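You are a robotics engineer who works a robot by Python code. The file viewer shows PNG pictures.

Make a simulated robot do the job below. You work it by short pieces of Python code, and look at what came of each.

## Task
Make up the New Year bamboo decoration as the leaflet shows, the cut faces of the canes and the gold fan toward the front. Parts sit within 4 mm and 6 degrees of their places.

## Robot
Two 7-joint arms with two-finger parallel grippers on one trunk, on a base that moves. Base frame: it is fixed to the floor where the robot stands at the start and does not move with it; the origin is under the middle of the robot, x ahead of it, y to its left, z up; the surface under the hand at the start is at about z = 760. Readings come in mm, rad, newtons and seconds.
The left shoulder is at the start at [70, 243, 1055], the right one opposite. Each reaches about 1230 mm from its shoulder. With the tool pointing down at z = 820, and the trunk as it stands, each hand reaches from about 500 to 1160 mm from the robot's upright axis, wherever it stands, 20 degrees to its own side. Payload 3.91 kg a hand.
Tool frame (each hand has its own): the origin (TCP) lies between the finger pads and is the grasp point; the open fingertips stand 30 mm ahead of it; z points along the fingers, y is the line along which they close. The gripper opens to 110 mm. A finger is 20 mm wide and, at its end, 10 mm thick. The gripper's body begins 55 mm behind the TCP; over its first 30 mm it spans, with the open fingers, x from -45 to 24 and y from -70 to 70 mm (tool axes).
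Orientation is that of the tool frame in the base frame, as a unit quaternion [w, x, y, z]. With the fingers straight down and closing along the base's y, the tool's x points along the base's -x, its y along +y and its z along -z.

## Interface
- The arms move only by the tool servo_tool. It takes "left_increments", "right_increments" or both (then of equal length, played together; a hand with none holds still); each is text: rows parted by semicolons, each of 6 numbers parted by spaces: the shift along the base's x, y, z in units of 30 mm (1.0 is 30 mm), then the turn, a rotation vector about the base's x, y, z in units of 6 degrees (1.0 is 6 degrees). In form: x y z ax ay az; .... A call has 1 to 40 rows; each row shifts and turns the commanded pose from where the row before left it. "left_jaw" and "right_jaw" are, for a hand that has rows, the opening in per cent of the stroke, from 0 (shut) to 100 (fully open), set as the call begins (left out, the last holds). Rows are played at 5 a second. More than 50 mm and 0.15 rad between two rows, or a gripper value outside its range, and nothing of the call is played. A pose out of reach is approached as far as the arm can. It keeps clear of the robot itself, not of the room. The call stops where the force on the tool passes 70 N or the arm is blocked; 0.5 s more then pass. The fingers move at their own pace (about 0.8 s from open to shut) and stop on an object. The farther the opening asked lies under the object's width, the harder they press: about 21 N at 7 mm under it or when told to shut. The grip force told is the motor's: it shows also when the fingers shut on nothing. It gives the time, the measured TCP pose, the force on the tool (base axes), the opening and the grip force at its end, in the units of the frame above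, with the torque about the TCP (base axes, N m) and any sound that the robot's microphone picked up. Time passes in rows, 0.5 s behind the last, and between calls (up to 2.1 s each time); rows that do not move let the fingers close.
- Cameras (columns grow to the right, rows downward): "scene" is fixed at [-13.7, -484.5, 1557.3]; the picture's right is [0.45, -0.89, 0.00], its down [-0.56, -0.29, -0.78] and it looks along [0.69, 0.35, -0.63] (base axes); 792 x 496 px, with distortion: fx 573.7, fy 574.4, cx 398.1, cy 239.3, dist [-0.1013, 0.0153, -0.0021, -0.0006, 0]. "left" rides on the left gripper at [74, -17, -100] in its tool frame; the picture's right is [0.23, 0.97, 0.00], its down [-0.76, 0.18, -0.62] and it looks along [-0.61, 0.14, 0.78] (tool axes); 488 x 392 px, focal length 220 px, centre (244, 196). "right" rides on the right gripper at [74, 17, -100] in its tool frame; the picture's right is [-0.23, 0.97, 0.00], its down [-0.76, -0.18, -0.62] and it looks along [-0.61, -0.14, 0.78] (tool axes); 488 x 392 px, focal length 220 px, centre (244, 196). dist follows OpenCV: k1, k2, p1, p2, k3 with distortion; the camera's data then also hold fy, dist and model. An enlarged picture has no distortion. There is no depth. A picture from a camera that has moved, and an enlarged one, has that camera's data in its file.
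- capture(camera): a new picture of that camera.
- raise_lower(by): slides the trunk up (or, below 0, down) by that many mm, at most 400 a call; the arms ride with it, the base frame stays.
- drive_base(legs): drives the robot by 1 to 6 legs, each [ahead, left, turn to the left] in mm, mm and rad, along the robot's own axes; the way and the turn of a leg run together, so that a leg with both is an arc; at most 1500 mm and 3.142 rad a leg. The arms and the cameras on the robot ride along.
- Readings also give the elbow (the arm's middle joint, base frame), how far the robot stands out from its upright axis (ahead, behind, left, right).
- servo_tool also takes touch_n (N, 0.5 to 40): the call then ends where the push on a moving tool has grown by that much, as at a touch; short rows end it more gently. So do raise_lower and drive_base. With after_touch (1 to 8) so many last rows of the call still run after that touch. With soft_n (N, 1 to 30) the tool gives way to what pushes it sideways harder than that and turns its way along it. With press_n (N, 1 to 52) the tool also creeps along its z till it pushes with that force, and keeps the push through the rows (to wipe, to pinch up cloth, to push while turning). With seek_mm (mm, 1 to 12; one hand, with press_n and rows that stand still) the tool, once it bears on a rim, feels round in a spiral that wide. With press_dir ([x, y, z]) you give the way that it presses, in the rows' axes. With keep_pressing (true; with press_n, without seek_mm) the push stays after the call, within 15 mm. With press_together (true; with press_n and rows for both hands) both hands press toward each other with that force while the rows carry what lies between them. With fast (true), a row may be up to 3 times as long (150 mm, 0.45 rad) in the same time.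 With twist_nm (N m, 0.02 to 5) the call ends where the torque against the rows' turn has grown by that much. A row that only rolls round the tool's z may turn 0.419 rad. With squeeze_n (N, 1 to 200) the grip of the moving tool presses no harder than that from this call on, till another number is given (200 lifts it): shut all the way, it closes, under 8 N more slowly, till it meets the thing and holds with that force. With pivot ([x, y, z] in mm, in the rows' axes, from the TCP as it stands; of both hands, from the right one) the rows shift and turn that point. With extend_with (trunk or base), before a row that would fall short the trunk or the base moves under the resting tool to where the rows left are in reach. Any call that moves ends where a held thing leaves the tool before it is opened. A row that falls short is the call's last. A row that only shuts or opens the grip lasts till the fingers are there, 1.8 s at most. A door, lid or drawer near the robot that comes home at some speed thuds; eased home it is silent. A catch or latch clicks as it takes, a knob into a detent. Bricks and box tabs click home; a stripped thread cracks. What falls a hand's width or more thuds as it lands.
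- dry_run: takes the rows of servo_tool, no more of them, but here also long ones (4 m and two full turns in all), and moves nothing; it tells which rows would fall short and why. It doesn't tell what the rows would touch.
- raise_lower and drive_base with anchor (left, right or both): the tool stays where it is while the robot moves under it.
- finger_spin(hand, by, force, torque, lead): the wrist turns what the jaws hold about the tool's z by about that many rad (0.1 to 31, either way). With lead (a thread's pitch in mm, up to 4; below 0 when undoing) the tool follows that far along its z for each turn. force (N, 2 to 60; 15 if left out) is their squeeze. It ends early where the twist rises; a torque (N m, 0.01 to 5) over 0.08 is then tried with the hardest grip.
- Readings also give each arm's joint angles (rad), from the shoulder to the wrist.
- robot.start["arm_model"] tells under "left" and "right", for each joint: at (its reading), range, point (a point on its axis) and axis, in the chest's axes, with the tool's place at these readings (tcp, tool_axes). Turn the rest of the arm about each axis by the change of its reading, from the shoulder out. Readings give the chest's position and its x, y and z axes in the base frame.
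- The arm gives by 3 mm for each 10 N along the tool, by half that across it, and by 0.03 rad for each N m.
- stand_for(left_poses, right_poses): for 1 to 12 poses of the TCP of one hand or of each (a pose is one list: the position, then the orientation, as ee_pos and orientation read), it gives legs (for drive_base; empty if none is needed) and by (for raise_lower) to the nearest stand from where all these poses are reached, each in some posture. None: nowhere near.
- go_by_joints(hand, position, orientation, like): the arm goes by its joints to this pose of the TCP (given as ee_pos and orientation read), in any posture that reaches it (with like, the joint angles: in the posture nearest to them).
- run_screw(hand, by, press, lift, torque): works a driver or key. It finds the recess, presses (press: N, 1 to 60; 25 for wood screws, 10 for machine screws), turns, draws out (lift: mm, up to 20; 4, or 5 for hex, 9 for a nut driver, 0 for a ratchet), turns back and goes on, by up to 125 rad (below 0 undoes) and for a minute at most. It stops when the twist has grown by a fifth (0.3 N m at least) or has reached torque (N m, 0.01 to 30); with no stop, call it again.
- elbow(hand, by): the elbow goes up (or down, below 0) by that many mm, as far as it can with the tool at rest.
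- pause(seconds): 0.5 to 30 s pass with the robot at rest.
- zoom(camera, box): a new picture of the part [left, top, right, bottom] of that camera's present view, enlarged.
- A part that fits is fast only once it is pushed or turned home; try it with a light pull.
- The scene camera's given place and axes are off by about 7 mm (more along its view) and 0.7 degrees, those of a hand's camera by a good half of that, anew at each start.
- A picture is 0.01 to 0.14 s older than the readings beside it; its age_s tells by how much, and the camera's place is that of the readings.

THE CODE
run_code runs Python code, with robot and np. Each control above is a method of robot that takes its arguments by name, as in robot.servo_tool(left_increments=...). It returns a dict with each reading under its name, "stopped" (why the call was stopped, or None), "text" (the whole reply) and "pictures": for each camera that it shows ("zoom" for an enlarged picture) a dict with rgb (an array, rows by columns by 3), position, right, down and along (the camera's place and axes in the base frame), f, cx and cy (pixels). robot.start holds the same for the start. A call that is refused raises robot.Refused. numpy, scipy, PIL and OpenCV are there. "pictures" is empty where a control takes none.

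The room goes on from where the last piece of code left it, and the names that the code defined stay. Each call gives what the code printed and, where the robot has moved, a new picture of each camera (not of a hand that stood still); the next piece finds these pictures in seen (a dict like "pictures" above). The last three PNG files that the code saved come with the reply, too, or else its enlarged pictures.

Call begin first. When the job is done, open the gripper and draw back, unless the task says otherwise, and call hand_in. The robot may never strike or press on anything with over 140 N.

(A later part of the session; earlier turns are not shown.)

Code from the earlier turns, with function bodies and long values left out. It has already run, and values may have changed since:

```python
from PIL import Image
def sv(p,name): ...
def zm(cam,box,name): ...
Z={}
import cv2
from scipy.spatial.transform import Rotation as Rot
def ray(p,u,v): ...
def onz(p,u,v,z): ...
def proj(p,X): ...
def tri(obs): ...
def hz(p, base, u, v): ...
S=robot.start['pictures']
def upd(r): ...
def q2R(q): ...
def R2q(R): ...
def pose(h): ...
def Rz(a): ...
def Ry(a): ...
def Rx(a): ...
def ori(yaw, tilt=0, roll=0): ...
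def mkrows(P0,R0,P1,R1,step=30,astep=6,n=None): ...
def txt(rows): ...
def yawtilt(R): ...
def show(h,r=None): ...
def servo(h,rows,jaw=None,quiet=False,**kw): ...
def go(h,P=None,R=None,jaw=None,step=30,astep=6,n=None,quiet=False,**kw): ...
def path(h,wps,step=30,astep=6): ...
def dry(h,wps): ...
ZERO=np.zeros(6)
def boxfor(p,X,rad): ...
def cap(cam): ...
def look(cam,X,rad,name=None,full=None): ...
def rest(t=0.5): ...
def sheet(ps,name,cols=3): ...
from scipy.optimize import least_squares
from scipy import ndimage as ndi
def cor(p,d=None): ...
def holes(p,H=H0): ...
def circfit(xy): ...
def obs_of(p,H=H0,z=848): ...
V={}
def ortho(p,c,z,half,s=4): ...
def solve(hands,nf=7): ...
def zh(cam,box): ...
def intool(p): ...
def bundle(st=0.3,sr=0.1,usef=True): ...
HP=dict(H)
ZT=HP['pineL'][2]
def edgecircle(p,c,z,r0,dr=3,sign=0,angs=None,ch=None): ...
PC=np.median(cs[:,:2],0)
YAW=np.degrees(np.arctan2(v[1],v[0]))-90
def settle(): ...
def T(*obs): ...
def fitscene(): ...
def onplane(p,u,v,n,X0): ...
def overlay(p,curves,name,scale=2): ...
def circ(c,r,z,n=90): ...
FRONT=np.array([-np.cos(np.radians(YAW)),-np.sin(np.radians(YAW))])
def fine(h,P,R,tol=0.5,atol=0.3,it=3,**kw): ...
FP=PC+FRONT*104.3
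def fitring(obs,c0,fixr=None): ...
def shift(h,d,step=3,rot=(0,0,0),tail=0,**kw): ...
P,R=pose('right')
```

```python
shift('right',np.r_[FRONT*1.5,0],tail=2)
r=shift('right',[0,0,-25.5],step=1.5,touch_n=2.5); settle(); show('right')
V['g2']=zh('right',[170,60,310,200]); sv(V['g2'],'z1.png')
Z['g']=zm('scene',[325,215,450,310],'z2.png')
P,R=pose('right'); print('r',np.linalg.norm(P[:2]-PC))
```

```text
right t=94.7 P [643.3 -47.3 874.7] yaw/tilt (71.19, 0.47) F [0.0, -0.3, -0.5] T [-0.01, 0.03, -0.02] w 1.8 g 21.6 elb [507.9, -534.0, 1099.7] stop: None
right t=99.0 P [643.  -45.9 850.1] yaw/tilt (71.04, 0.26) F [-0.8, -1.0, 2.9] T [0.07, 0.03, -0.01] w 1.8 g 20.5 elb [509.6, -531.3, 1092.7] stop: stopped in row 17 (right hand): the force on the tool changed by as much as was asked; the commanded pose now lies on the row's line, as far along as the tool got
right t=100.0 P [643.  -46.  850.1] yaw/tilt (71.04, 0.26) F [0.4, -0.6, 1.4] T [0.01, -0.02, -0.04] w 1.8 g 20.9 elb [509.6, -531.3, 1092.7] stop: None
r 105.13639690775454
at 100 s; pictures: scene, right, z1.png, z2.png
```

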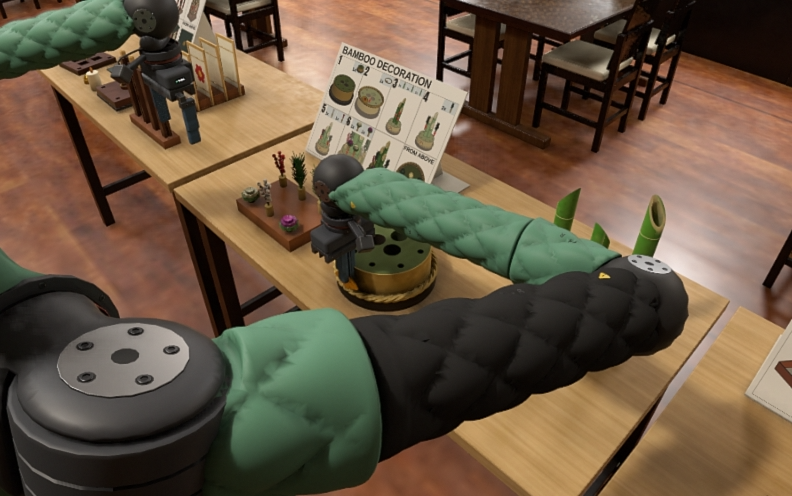

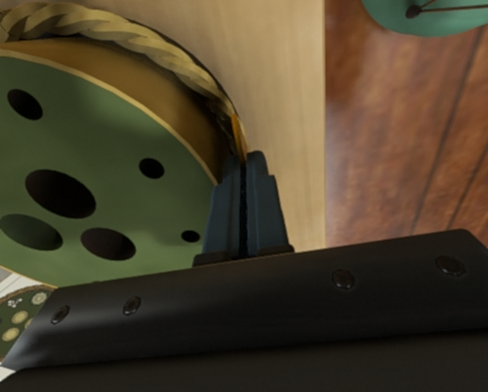

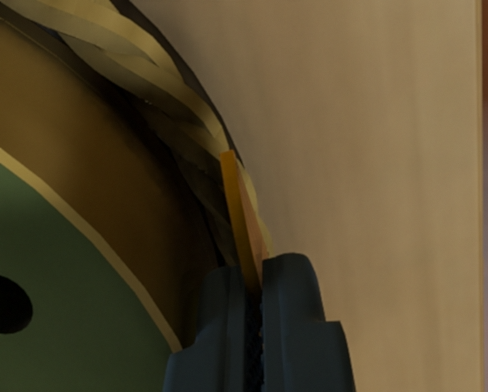

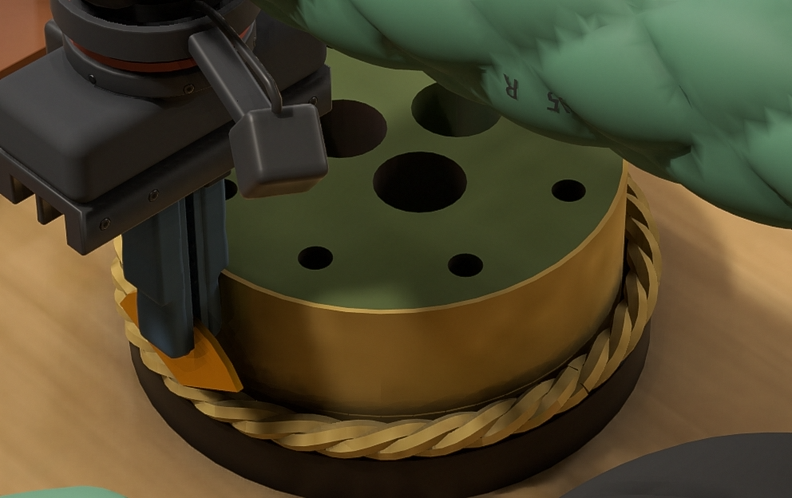

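```python
servo('right',[ZERO]*5,jaw=5.5)
r=shift('right',[0,0,36],step=2.5,touch_n=4); 
r=shift('right',[0,0,50],step=15); settle()
r=go('right',[620,-110,990],ori(10),jaw=100); 
r=go('right',[650,-50,1000],ori(-19)); settle()
V['g']=look('right',np.r_[PC,820],135,'z1.png')
```

```text
right t=101.4 P [643.2 -45.6 849.8] yaw/tilt (71.03, 0.36) F [-0.8, -0.1, -0.2] T [0.03, -0.03, 0.0] w 6.1 g 0.0 elb [508.4, -530.3, 1093.4] stop: None
right t=104.8 P [642.3 -45.8 885.5] yaw/tilt (71.03, 0.36) F [0.3, 0.7, -0.9] T [-0.03, 0.03, 0.0] w 6.1 g 0.0 elb [512.4, -531.9, 1109.1] stop: None
right t=106.0 P [643.  -46.1 936.9] yaw/tilt (71.03, 0.36) F [-1.0, 0.0, 0.5] T [-0.01, -0.02, 0.0] w 6.1 g 0.1 elb [516.0, -531.7, 1132.5] stop: None
right t=109.5 P [ 619.5 -109.5  988.6] yaw/tilt (9.87, 0.26) F [0.8, 0.7, 0.4] T [0.01, -0.03, -0.01] w 109.8 g 0.0 elb [478.8, -591.1, 1145.2] stop: None
right t=111.0 P [ 649.7  -50.2 1002. ] yaw/tilt (-19.0, 0.47) F [-0.5, 0.1, 0.4] T [0.02, 0.01, -0.01] w 109.8 g 0.2 elb [516.4, -536.6, 1139.9] stop: None
at 112 s; pictures: scene, right, z1.png
```

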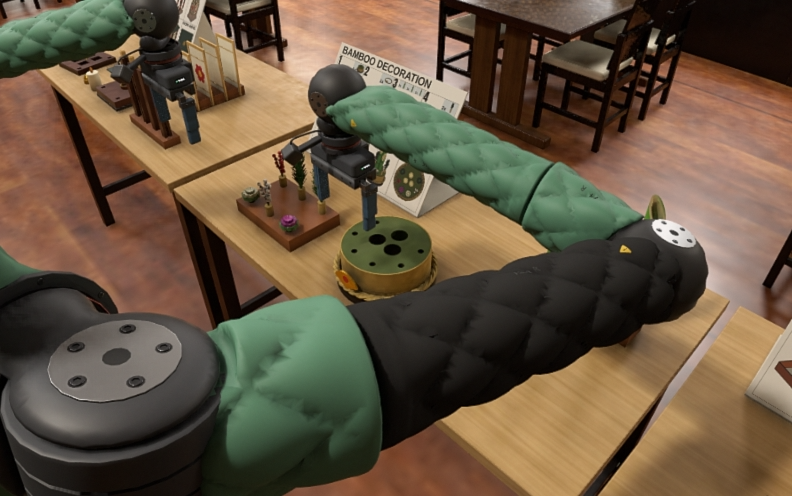

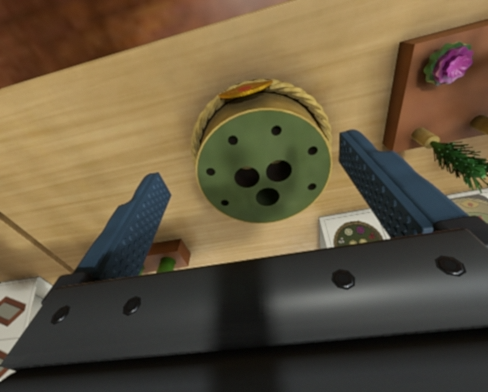

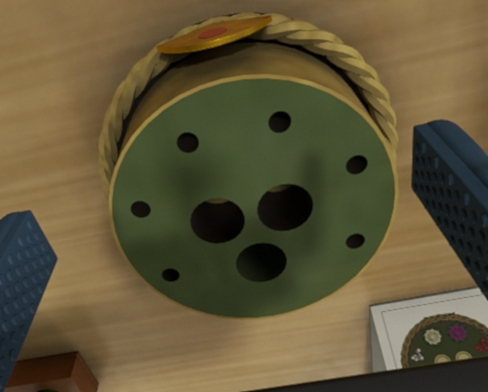

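```python
def potframe(X): return np.round(Rz(-YAW)[:2,:2]@(np.array(X)[:2]-PC),1)
p=cor(V['g']); a=onz(p,158,50,814.5); b=onz(p,271,17,814.5); print(potframe(a),potframe(b),potframe((a+b)/2))
o=obs_of(V['g'],HP,ZT); print({k:np.round(onz(p,*v[0],ZT)-HP[k],1)[:2].tolist() for k,v in o.items()})
go('right',[690,-420,1130],ori(-19)); settle()
zl_=zm('scene',[318,128,448,210],'z3.png')
# leaflet plane from its corners
sc=cor(S['scene']); A=onz(sc,418,216,761); B=onz(sc,306,152,761); ex=(A-B)/np.linalg.norm(A-B)
C=onplane(sc,468,93,ex,A); ey=(C-A)/np.linalg.norm(C-A); print(A,B,C)
def flat(p,u0,u1,v0,v1,s):
    uu,vv=np.meshgrid(np.arange(u0,u1,1/s),np.arange(v1,v0,-1/s))
    X=B+uu[...,None]*ex+vv[...,None]*ey
    uv=proj(cor(p),X.reshape(-1,3)).reshape(uu.shape+(2,)).astype(np.float32)
    return cv2.remap(np.asarray(p['rgb']).astype(np.uint8),uv[...,0],uv[...,1],cv2.INTER_CUBIC)
Image.fromarray(flat(zl_,100,420,0,150,4.5)).save('z1.png')
Image.fromarray(flat(Z['b'],200,420,125,270,5)).save('z2.png')
```

```text
[-103.6  -31.8] [-105.6   32. ] [-104.6    0.1]
{'pineL': [1.4, -0.1], 'berL': [1.5, -0.0], 'cabL': [1.5, 0.0], 'cabR': [1.4, 0.1], 'berR': [1.2, 0.3], 'pineR': [1.1, 0.2]}
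right t=115.9 P [ 690.7 -420.9 1129.4] yaw/tilt (-18.76, 0.23) F [-0.6, -0.2, -0.2] T [0.0, 0.02, 0.03] w 109.8 g 0.0 elb [302.0, -729.5, 1217.0] stop: None
[954.4 -49.1 761. ] [1076.2  345.6  761. ] [1100.   -94.1 1017.3]
at 117 s; pictures: scene, right, z3.png, z1.png, z2.png
```

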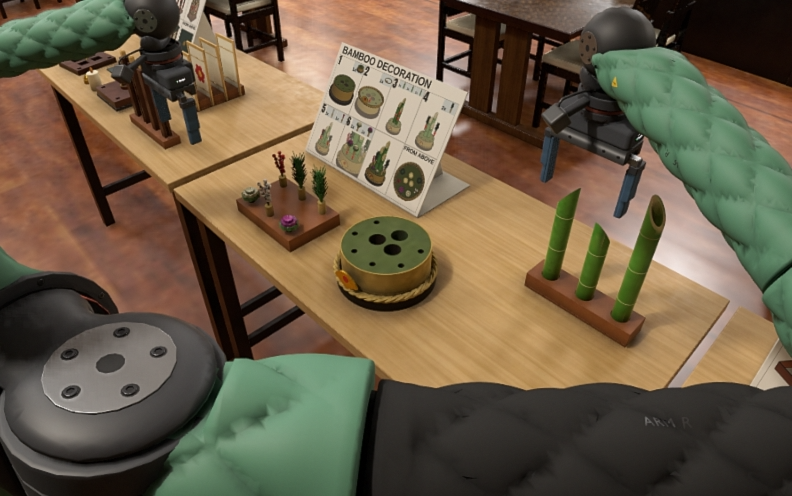

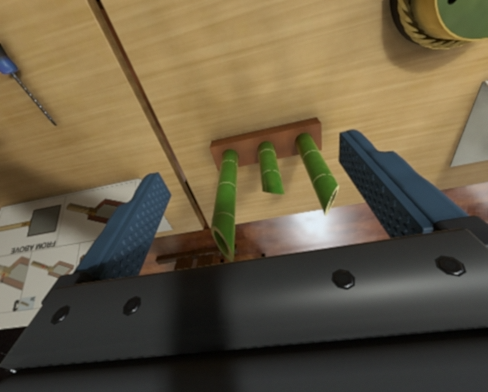

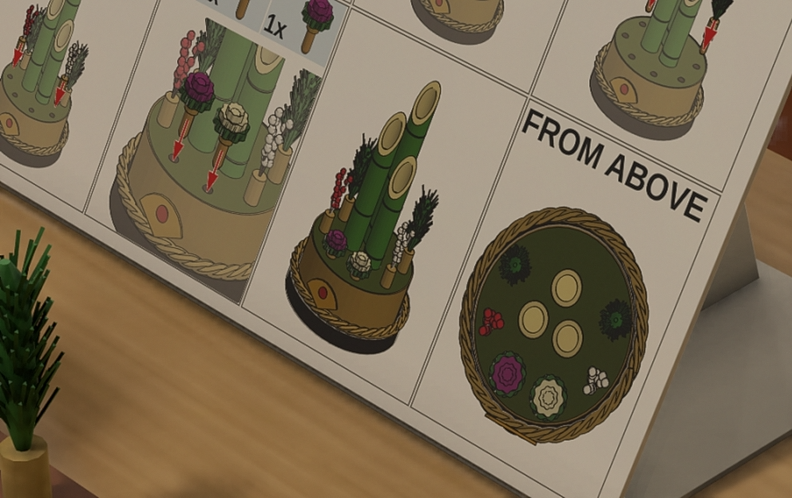

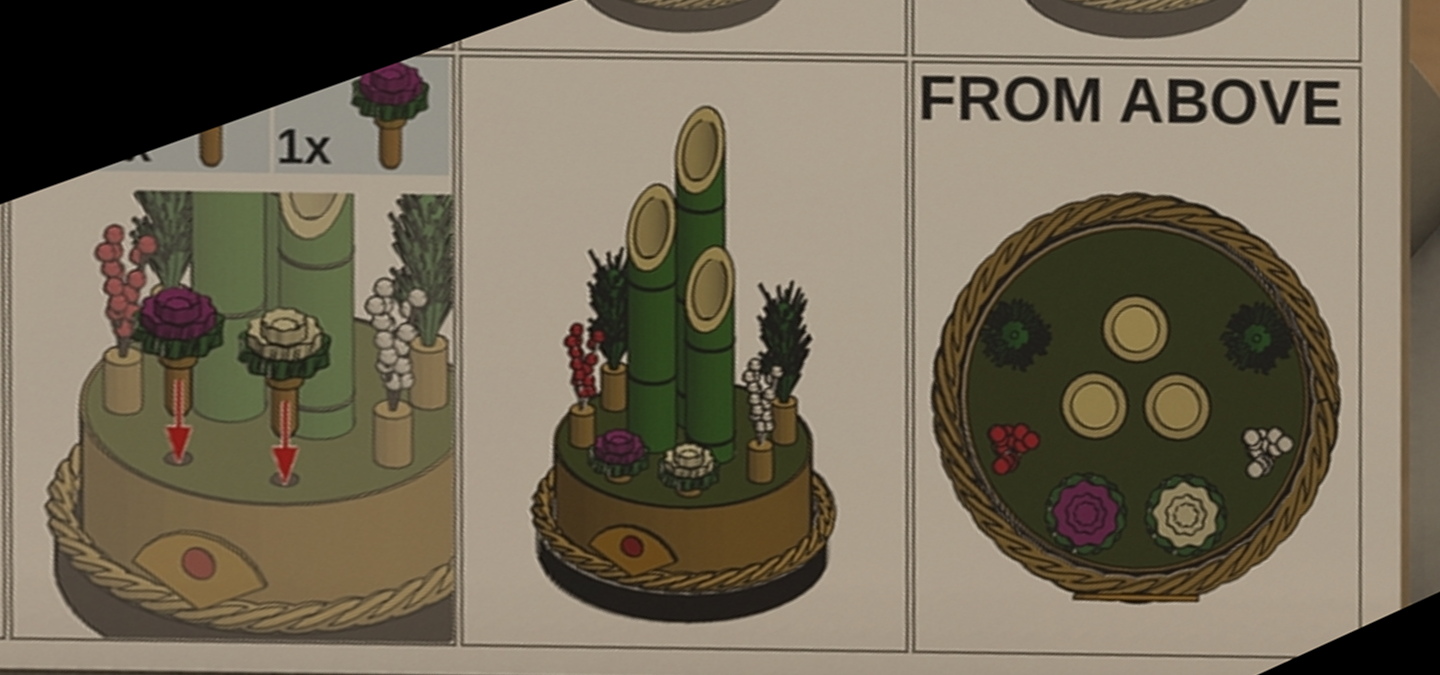

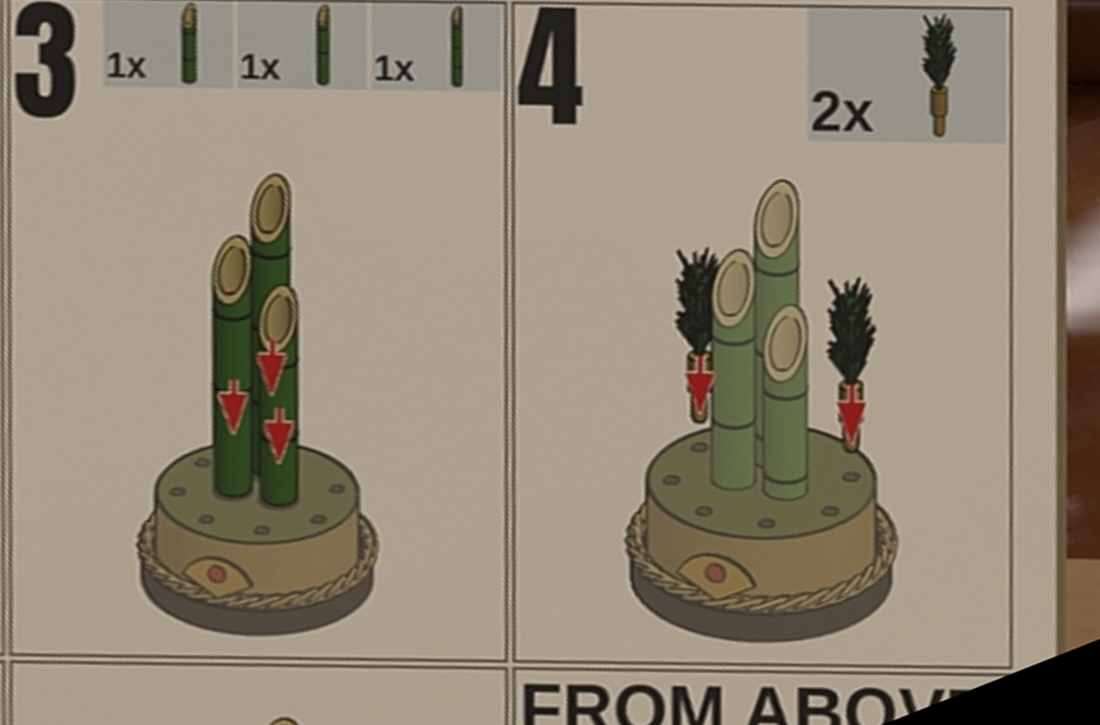

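```python
print('med tip',T((Z['cane2'],341,24),(V['c1'],395,353),(Z['r2'],304,357)))
print('short tip',T((Z['cane2'],386,125),(V['c1'],283,295),(Z['r2'],226,266)))
sc2=cor(Z['cane2'])
for nm,uv in dict(med=(254,271),short=(353,329),tall=(460,392)).items(): print(nm,onz(sc2,*uv,797))
tb=onz(sc2,460,392,797); print(hz(sc2,tb+[16,3,0],566,43),hz(sc2,tb-[16,3,0],573,152))
V['c2']=look('right',[835,-455,920],150,'z1.png')
```

```text
med tip (array([ 856.2, -401.3, 1008.9]), [0.3, 0.5, 0.2])
short tip (array([ 834.7, -442.1,  959.6]), [1.8, 1.1, 2.0])
med [ 860.6 -384.4  797. ]
short [ 834.9 -457.9  797. ]
tall [ 808.9 -531.3  797. ]
[ 825.2 -521.4 1052.1] [ 792.4 -542.  1006.8]
at 117 s; pictures: z1.png
```

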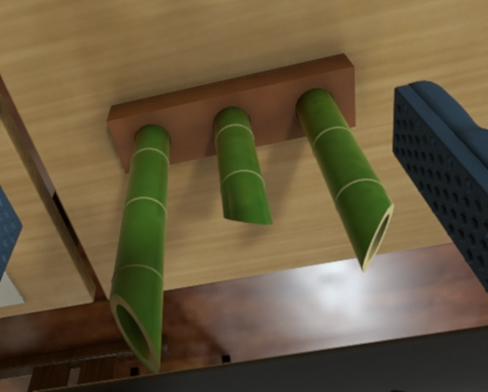

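```python
CB={'med':np.array([860.6,-384.4]),'short':np.array([834.9,-457.9]),'tall':np.array([808.9,-531.3])}
CT={'med':1009,'short':960,'tall':1055}
CV={k:[] for k in CB}
for P,R in [([850,-470,1120],ori(-19)),([830,-530,1120],ori(50)),([850,-400,1120],ori(-100))]:
    r=go('right',P,R); settle(); f=cap('right')
    for k in CB:
        try: CV[k].append(look('right',np.r_[CB[k],CT[k]-25],42,full=f))
        except Exception as e: print(k,e)
sheet(CV['short']+CV['med']+CV['tall'],'z1.png',3)
```

```text
right t=118.6 P [ 850.3 -472.5 1119.9] yaw/tilt (-19.34, 0.36) F [-0.5, -0.2, -0.7] T [0.03, 0.01, 0.01] w 109.8 g 0.2 elb [395.8, -674.0, 1203.7] stop: None
right t=121.6 P [ 837.8 -501.4 1122.3] yaw/tilt (18.64, 0.23) F [0.1, -0.5, -0.3] T [0.0, 0.02, 0.0] w 109.8 g 0.1 elb [373.2, -692.6, 1217.5] stop: None
right t=127.5 P [ 850.6 -400.5 1118. ] yaw/tilt (-99.82, 0.23) F [-0.1, -0.2, 1.4] T [0.0, 0.04, -0.01] w 109.8 g 0.1 elb [421.8, -655.4, 1214.4] stop: None
at 129 s; pictures: scene, right, z1.png
```

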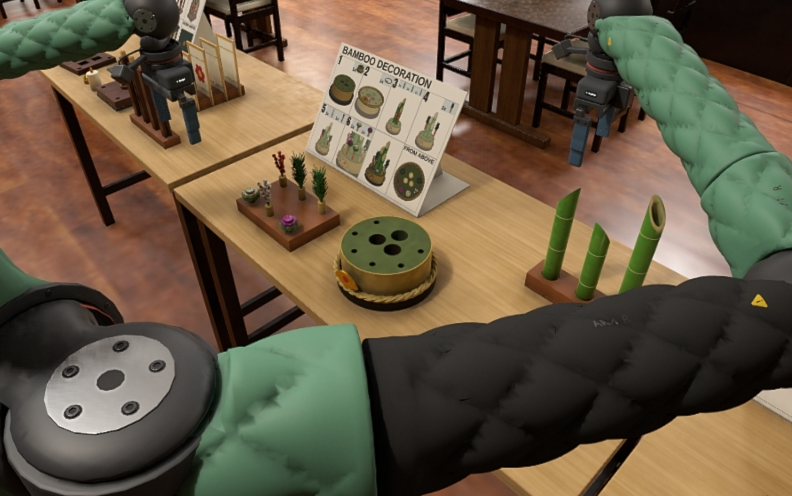

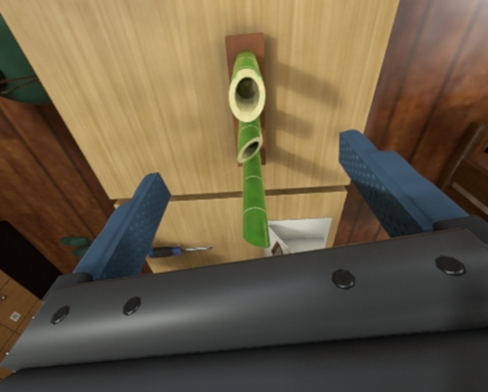

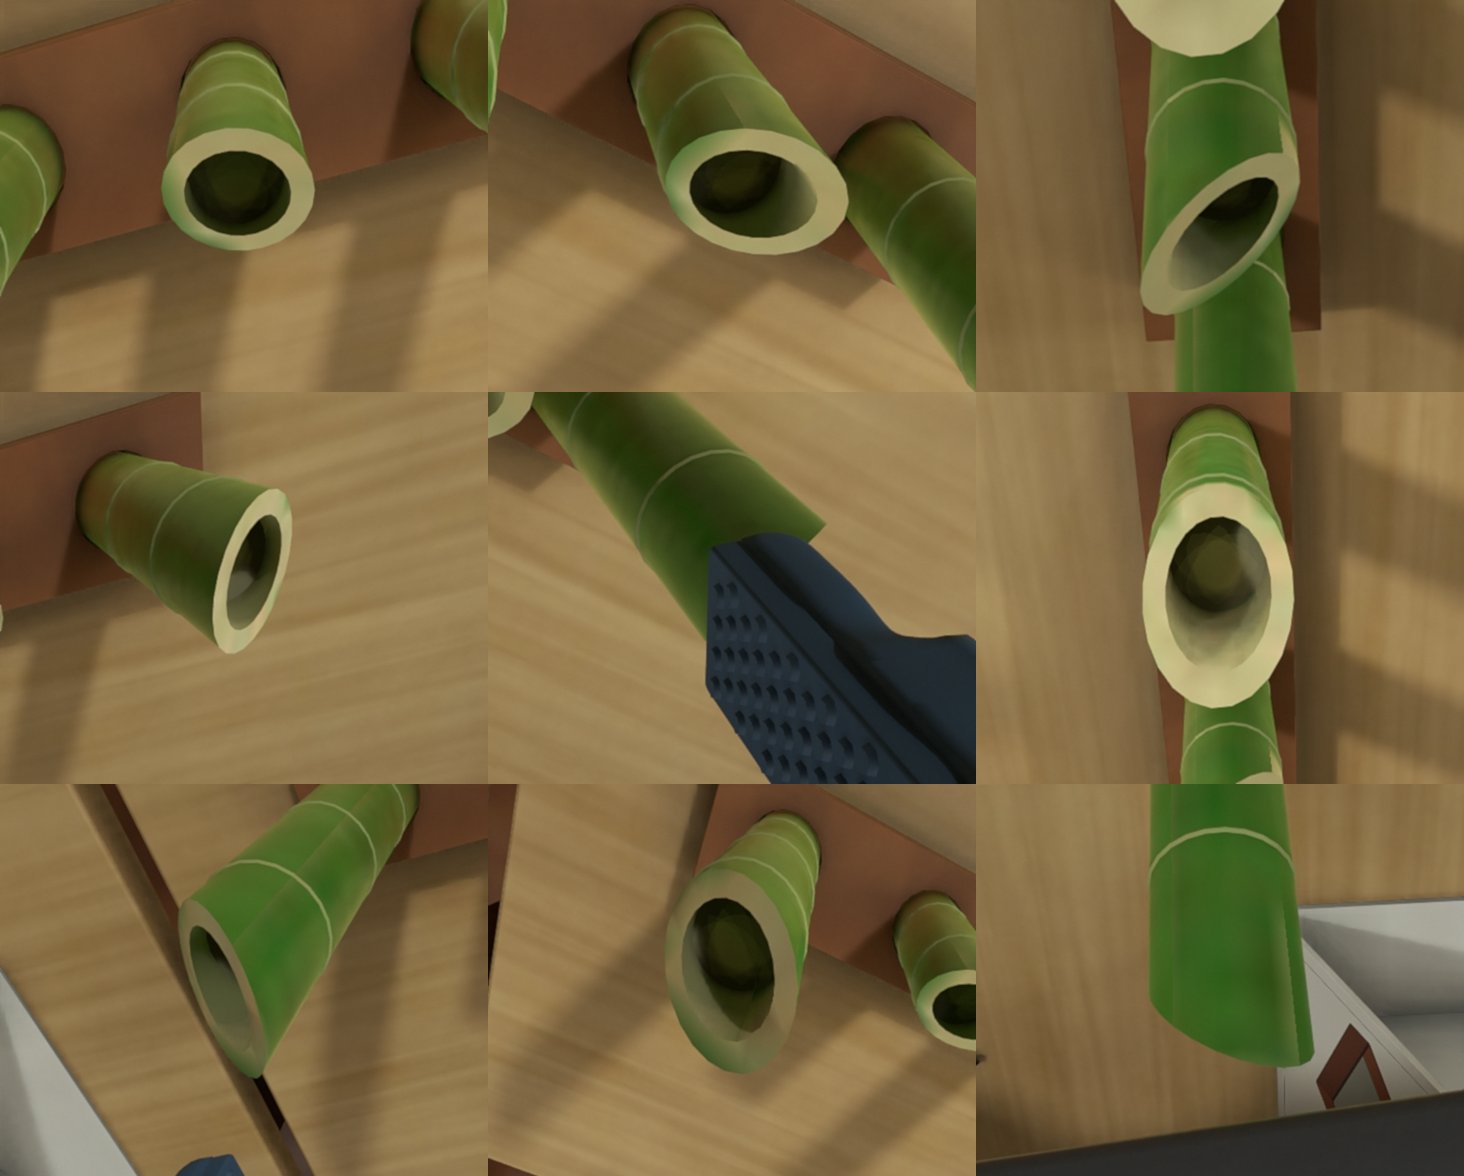

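```python
def cut(x,r,n=720):
    t=np.linspace(0,2*np.pi,n,endpoint=False)
    return np.c_[x[0]+r*np.cos(t),x[1]+r*np.sin(t),x[2]-x[4]*r*np.cos(t-np.radians(x[3]))]
def dist2curve(uv,pts):
    e=[]
    for q in pts:
        i=np.argmin(((uv-q)**2).sum(1)); t=uv[(i+1)%len(uv)]-uv[i-1]; t/=np.linalg.norm(t); dd=q-uv[i]; e.append(t[0]*dd[1]-t[1]*dd[0])
    return np.array(e)
def fitcut(obs,x0,pri=None):
    # obs: (picture, outer pts, inner pts)
    def res(x):
        e=[]
        for p,po,pi in obs:
            pc=cor(p); sc_=np.linalg.norm(pc['position']-x[:3])/p['f']
            if len(po): e+=list(dist2curve(proj(pc,cut(x,x[5])),np.array(po,float))*sc_)
            if len(pi): e+=list(dist2curve(proj(pc,cut(x,x[6])),np.array(pi,float))*sc_)
        if pri is not None: e+=list((x[4:7]-pri)*[30,3,3])
        return np.array(e)
    s=least_squares(res,x0,loss='soft_l1',f_scale=0.5); print(np.round(s.x,2).tolist(),'rms',round(s.fun.std(),2)); return s.x
def off(pts,c,r): return [(u-488*c,v-392*r) for u,v in pts]
CO={'short':[(CV['short'][0],[(162,188),(177,150),(237,128),(295,148),(314,190),(295,230),(238,250),(185,230)],[(185,189),(237,151),(290,189),(238,231)]),
 (CV['short'][1],off([(666,180),(690,143),(750,129),(820,152),(848,200),(825,241),(770,254),(700,232)],1,0),off([(690,186),(750,151),(816,195),(765,238)],1,0)),
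 (CV['short'][2],off([(1141,290),(1160,245),(1215,180),(1275,153),(1299,178),(1275,238),(1220,292),(1165,315)],2,0),off([(1168,275),(1258,178),(1279,195),(1190,292)],2,0))],
 'med':[(CV['med'][0],off([(275,489),(292,515),(280,585),(255,636),(230,653),(213,620),(225,550),(250,502)],0,1),off([(270,515),(235,629)],0,1)),
 (CV['med'][2],off([(1217,483),(1275,518),(1294,595),(1275,675),(1215,708),(1160,670),(1143,595),(1163,520)],2,1),off([(1218,517),(1270,590),(1216,674),(1166,592)],2,1))],
 'tall':[(CV['tall'][0],off([(190,898),(180,925),(200,1000),(240,1066),(258,1077),(266,1050),(245,970),(215,915)],0,2),off([(197,925),(248,1047)],0,2)),
 (CV['tall'][1],off([(720,869),(775,900),(799,980),(785,1045),(745,1074),(690,1040),(666,960),(680,895)],1,2),off([(720,898),(774,975),(742,1041),(682,960)],1,2)),
 (CV['tall'][2],off([(1151,1000),(1200,1038),(1250,1059),(1295,1067)],2,2),[])]}
CF={}
for k,ph in (('short',10),('med',76),('tall',212)):
    CF[k]=fitcut(CO[k],np.r_[CB[k],CT[k]-22,ph,1.4,16,11])
ims=[]
for k in ('short','med','tall'):
    for p in CV[k]: ims.append(overlay(p,[cut(CF[k],CF[k][5],60),cut(CF[k],CF[k][6],40),circ(CF[k],CF[k][5],797,40)],None,1))
sheet(ims,'z1.png',3)
overlay(Z['cane2'],[cut(CF[k],CF[k][5],60) for k in CF]+[circ(CF[k],CF[k][5],797,40) for k in CF],'z2.png',1.5)
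```

```text
[832.62, -459.54, 945.8, -38.46, 1.55, 16.94, 11.78] rms 0.55
[858.18, -385.84, 982.62, 61.1, 1.52, 17.45, 12.12] rms 0.42
[807.09, -532.68, 1032.34, 229.91, 1.45, 16.76, 11.72] rms 0.5
at 129 s; pictures: z1.png, z2.png
```

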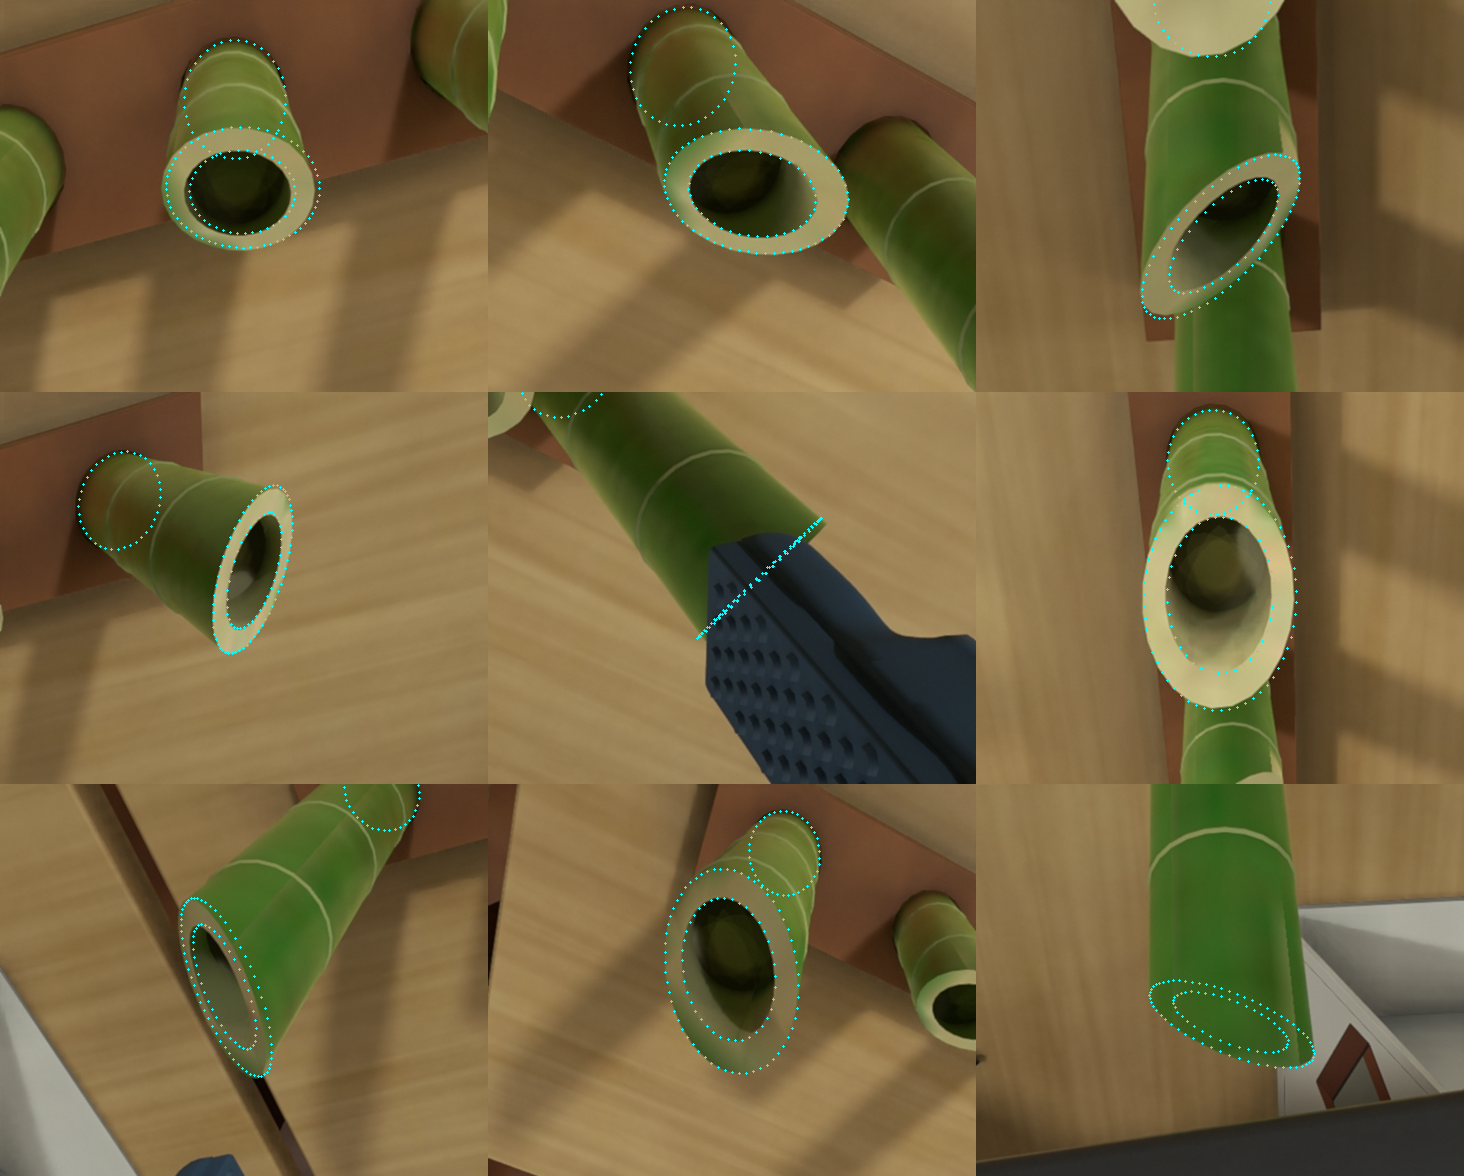

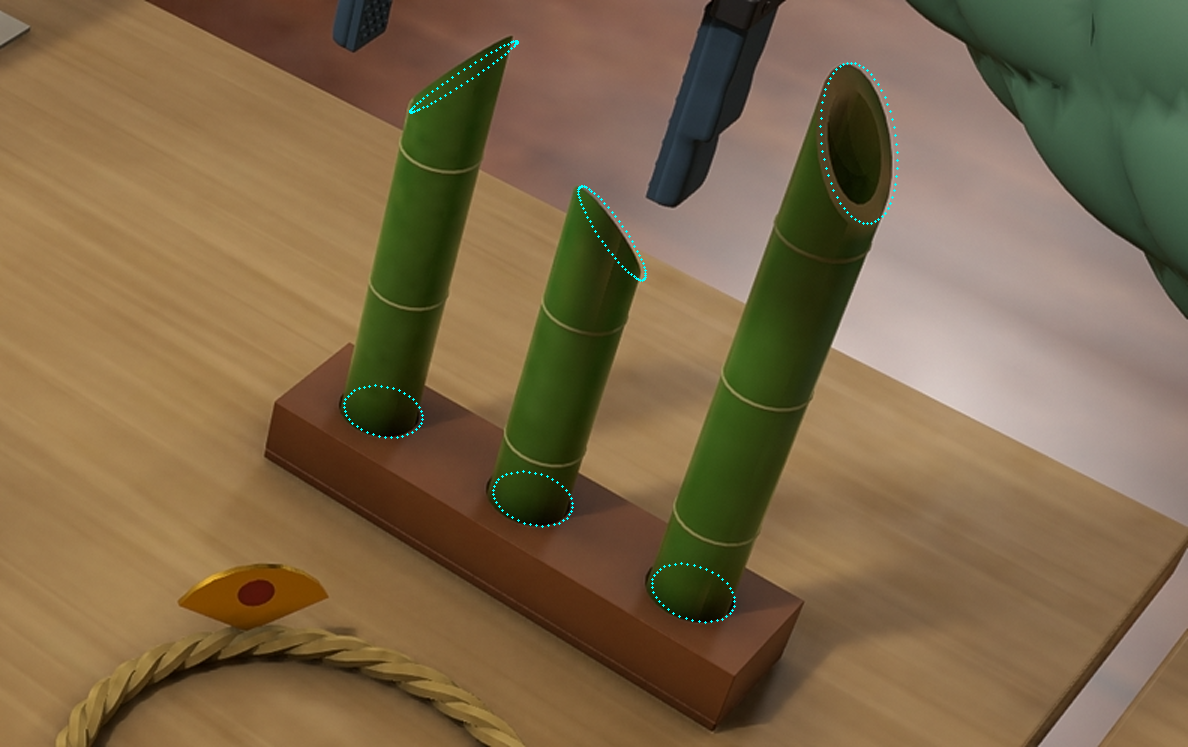

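```python
go('right',[600,-600,1130],ori(-100))
r=upd(robot.raise_lower(by=70)); show('right'); show('left')
M=CF['med']; yM=M[3]-90
wps=[([720,0,1150],ori(-25)),([M[0],M[1],1100],ori(yM)),([M[0],M[1],1060],ori(yM))]
dry('left',wps+[([M[0],M[1],961],ori(yM)),([M[0],M[1],1100],ori(yM)),([745,-57,1100],ori(71)),([745,-57,980],ori(71))])
servo('left',path('left',wps),jaw=48); settle(); show('left')
LV=look('left',M[:3],45)
overlay(LV,[cut(M,M[5],60),cut(M,M[6],40),circ(M,16.5,797,40)],'z1.png',2)
```

```text
right t=131.9 P [ 599.5 -601.  1131. ] yaw/tilt (-99.82, 0.11) F [-0.4, 0.7, 0.6] T [-0.01, 0.0, 0.0] w 109.8 g 0.1 elb [134.5, -781.9, 1229.8] stop: None
right t=133.3 P [ 599.5 -600.4 1201.8] yaw/tilt (-99.82, 0.11) F [-0.8, 0.6, -0.4] T [-0.01, -0.01, -0.01] w 109.8 g 0.1 elb [130.6, -783.1, 1300.8] stop: None
left t=133.3 P [ 639.2  298.7 1148.5] yaw/tilt (-19.0, 0.23) F [-0.5, 0.3, 0.1] T [-0.04, -0.02, 0.01] w 109.6 g 0.0 elb [352.2, 702.2, 1243.1] stop: None
every row is in reach
left t=139.3 P [ 858.1 -386.9 1059.2] yaw/tilt (-28.82, 0.26) F [0.3, 0.4, -0.5] T [0.0, 0.01, 0.0] w 52.5 g 0.0 elb [568.2, 38.2, 1248.9] stop: None
left t=140.3 P [ 859.6 -387.4 1060. ] yaw/tilt (-28.82, 0.26) F [-0.3, 0.4, 0.1] T [-0.02, 0.01, 0.03] w 52.5 g 0.0 elb [568.4, 37.5, 1246.4] stop: None
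at 140 s; pictures: scene, right, left, z1.png
```

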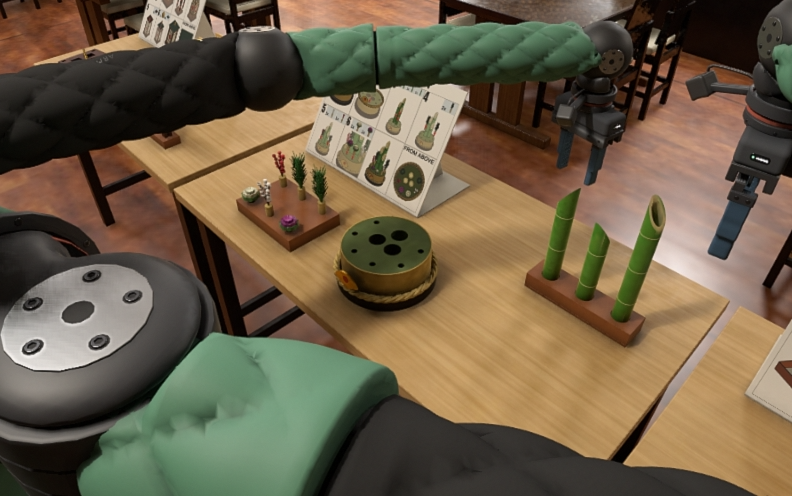

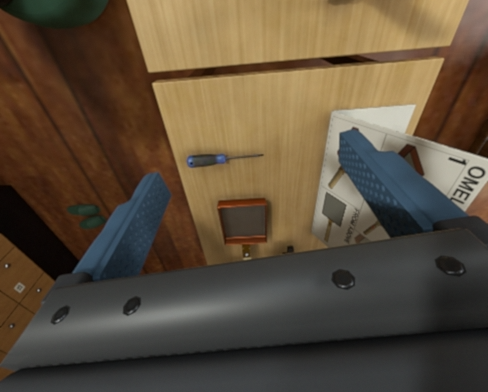

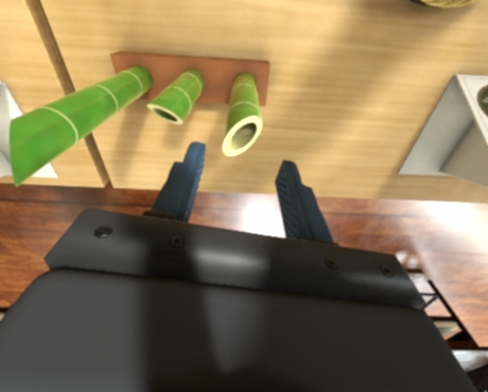

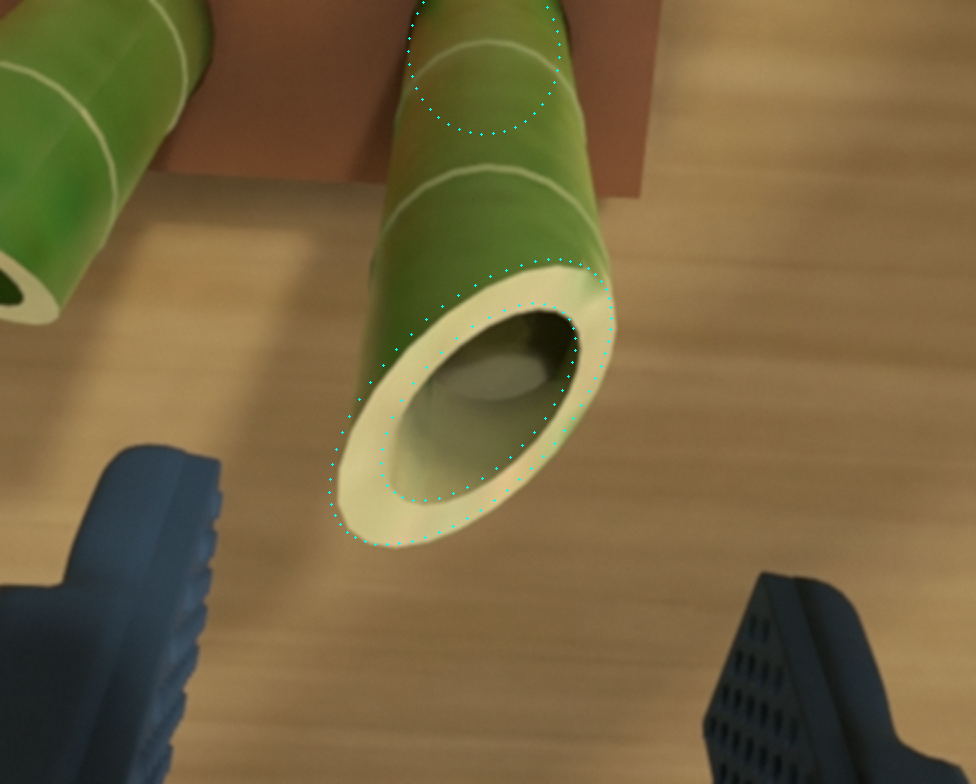

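```python
def snap(p,X,w=8,n=48):
    im=ndi.gaussian_filter(np.asarray(p['rgb']).astype(float),(0.8,0.8,0)); uv=proj(cor(p),X); out=[]
    for i in np.linspace(0,len(uv),n,endpoint=False).astype(int):
        t=uv[(i+1)%len(uv)]-uv[i-1]; t/=np.linalg.norm(t); nn=np.array([-t[1],t[0]])
        s=np.arange(-w,w+.01,0.25); q=uv[i]+s[:,None]*nn
        if q.min()<1 or q[:,0].max()>im.shape[1]-2 or q[:,1].max()>im.shape[0]-2: continue
        v=np.stack([ndi.map_coordinates(im[...,c],[q[:,1],q[:,0]],order=3) for c in range(3)],1)
        g=np.linalg.norm(np.gradient(v,axis=0),axis=1); j=np.argmax(g)
        if g[j]>2 and 0<j<len(s)-1: out.append(q[j])
    return out
def refinecut(ps,x,w=7,percam=True):
    obs=[(p,snap(p,cut(x,x[5]),w),snap(p,cut(x,x[6]),w)) for p in ps]
    def res(y):
        e=[]
        for k,(p,po,pi) in enumerate(obs):
            pc=cor(p); pc['position']=pc['position']+y[7+3*k:10+3*k]; sc_=np.linalg.norm(pc['position']-y[:3])/p['f']
            if len(po): e+=list(dist2curve(proj(pc,cut(y,y[5])),np.array(po))*sc_/0.15)
            if len(pi): e+=list(dist2curve(proj(pc,cut(y,y[6])),np.array(pi))*sc_/0.15)
        return np.r_[e,y[7:]/0.7]
    s=least_squares(res,np.r_[x,np.zeros(3*len(ps))],loss='soft_l1'); print(np.round(s.x[:7],2).tolist(),s.x[7:],'med',np.median(abs(s.fun))*0.15); return s.x[:7]
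CF['med']=refinecut([CV['med'][0],CV['med'][2],LV],CF['med'])
CF['short']=refinecut(CV['short'],CF['short'])
CF['tall']=refinecut(CV['tall'][:2]+[Z['cane2']],CF['tall'])
M=CF['med']
go('left',[M[0],M[1],1040],ori(M[3]-90)); settle()
P,R=pose('left'); r=shift('left',[M[0]-P[0],M[1]-P[1],968-P[2]],step=5,touch_n=4); settle(); show('left')
LV2=look('left',M[:3]-[0,0,10],50,'z1.png')
```

```text
[857.94, -385.18, 985.4, 60.96, 1.5, 17.08, 11.88] [ 0.1  1.3  0.7 -0.2 -0.7 -1.2  0.1 -0.1  0.1] med 0.05702667490706948
[832.7, -459.33, 945.23, -38.88, 1.49, 17.03, 11.86] [ 0.3  1.4  0.3 -0.2 -0.2  0.3 -0.  -0.6 -0.9] med 0.03775804746424334
[806.55, -532.75, 1032.48, 231.46, 1.49, 16.8, 11.83] [-0.2  0.4 -0.8 -0.6  0.3  0.9  2.4 -1.4 -0. ] med 0.09627657086319658
left t=141.7 P [ 857.6 -384.4 1039.2] yaw/tilt (-29.18, 0.51) F [-0.7, 0.3, -0.1] T [-0.01, 0.0, -0.01] w 52.5 g 0.0 elb [569.0, 43.2, 1238.9] stop: None
left t=146.0 P [ 858.1 -383.6  967.7] yaw/tilt (-29.18, 0.62) F [0.0, -0.2, 0.8] T [0.02, 0.01, 0.0] w 52.5 g 0.1 elb [559.3, 32.5, 1201.0] stop: None
left t=147.0 P [ 857.4 -384.5  969.3] yaw/tilt (-29.18, 0.62) F [-0.1, -0.2, 1.1] T [0.01, -0.03, -0.01] w 52.5 g 0.0 elb [559.3, 32.5, 1201.0] stop: None
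at 147 s; pictures: scene, left, z1.png
```

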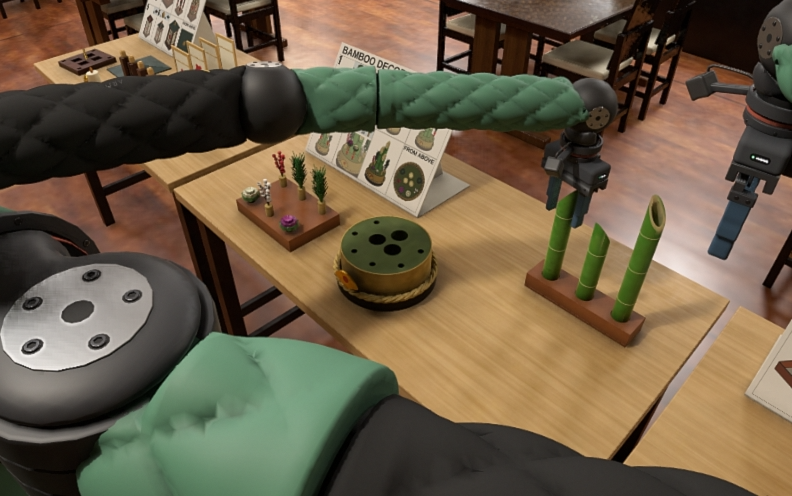

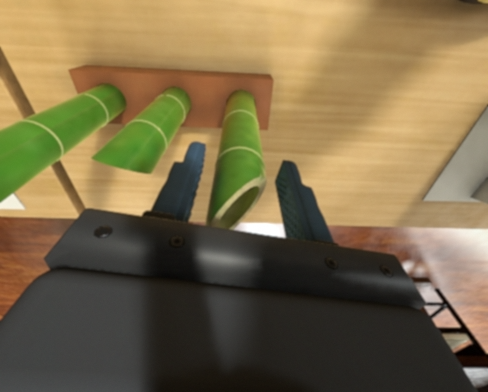

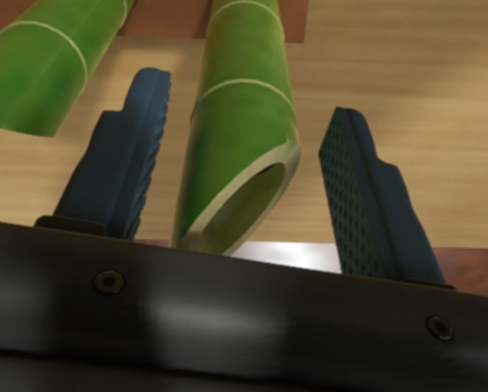

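```python
servo('left',[ZERO]*7,jaw=0); settle(); show('left')
GM=pose('left')
r=shift('left',[0,0,45],step=3,touch_n=6); settle(); show('left')
Z['g']=zm('scene',[515,200,620,310],'z2.png')
LV2=cap('left')
```

```text
left t=149.0 P [ 857.3 -384.5  969.3] yaw/tilt (-29.18, 0.47) F [0.0, 0.5, -1.1] T [-0.02, -0.01, -0.01] w 33.2 g 21.1 elb [561.0, 35.3, 1197.9] stop: None
left t=150.0 P [ 857.3 -384.5  969.3] yaw/tilt (-29.18, 0.47) F [0.3, -0.7, 0.5] T [-0.04, 0.01, -0.04] w 33.2 g 21.3 elb [561.0, 35.3, 1197.9] stop: None
left t=153.4 P [ 857.3 -384.  1013. ] yaw/tilt (-29.18, 0.47) F [-0.6, -0.9, -0.6] T [0.02, 0.01, 0.03] w 33.2 g 21.1 elb [567.4, 39.3, 1227.1] stop: None
left t=154.4 P [ 857.5 -383.9 1013. ] yaw/tilt (-29.18, 0.47) F [0.0, 0.1, -0.6] T [0.05, -0.04, -0.01] w 33.2 g 21.2 elb [567.4, 39.3, 1227.1] stop: None
at 154 s; pictures: scene, left, z2.png
```

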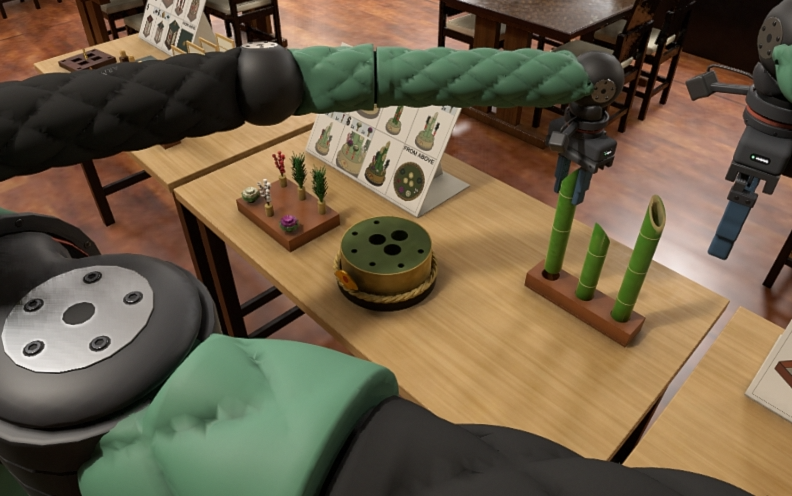

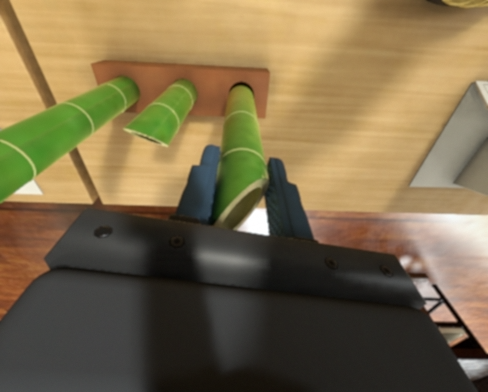

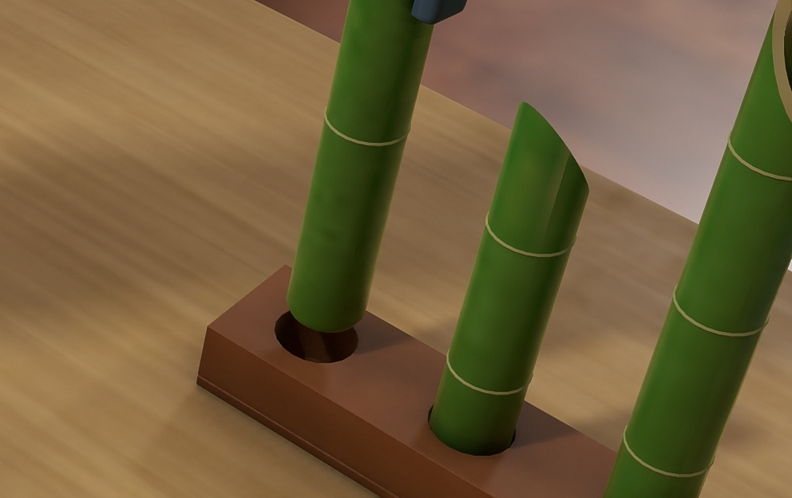

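```python
servo('left',path('left',[([857,-384,1130],ori(-29)),([700,-150,1130],ori(-25)),([590,90,1110],ori(-15))],25,5)); settle()
Sx=CF['short']; yS=-105.0
wps=[([760,-430,1150],ori(yS)),([Sx[0],Sx[1],1120],ori(yS))]
dry('right',wps+[([Sx[0],Sx[1],930],ori(yS)),([Sx[0],Sx[1],1000],ori(yS)),([740,-400,1100],ori(yS)),([700,-250,1100],ori(-190)),([731,-97,1100],ori(yS-160)),([731,-97,950],ori(yS-160))])
servo('right',path('right',wps),jaw=48); settle(); show('right')
RV=look('right',Sx[:3],45)
overlay(RV,[cut(Sx,Sx[5],60),cut(Sx,Sx[6],40)],'z1.png',2)
Z['g']=zm('scene',[540,20,740,300],'z2.png')
```

```text
left t=160.5 P [ 590.    89.8 1110.3] yaw/tilt (-14.93, 0.51) F [0.0, 0.6, -0.8] T [-0.01, -0.01, 0.02] w 33.2 g 21.2 elb [485.8, 579.8, 1222.9] stop: None
every row is in reach
right t=164.4 P [ 834.6 -459.3 1121.7] yaw/tilt (-105.11, 0.16) F [0.7, 0.2, 0.0] T [-0.06, -0.02, -0.02] w 53.3 g 0.0 elb [378.4, -687.1, 1258.6] stop: None
right t=165.4 P [ 832.1 -459.2 1121.7] yaw/tilt (-105.21, 0.32) F [0.3, -0.6, -0.3] T [0.03, -0.03, 0.01] w 53.3 g 0.0 elb [378.4, -687.1, 1258.6] stop: None
at 165 s; pictures: scene, right, left, z1.png, z2.png
```

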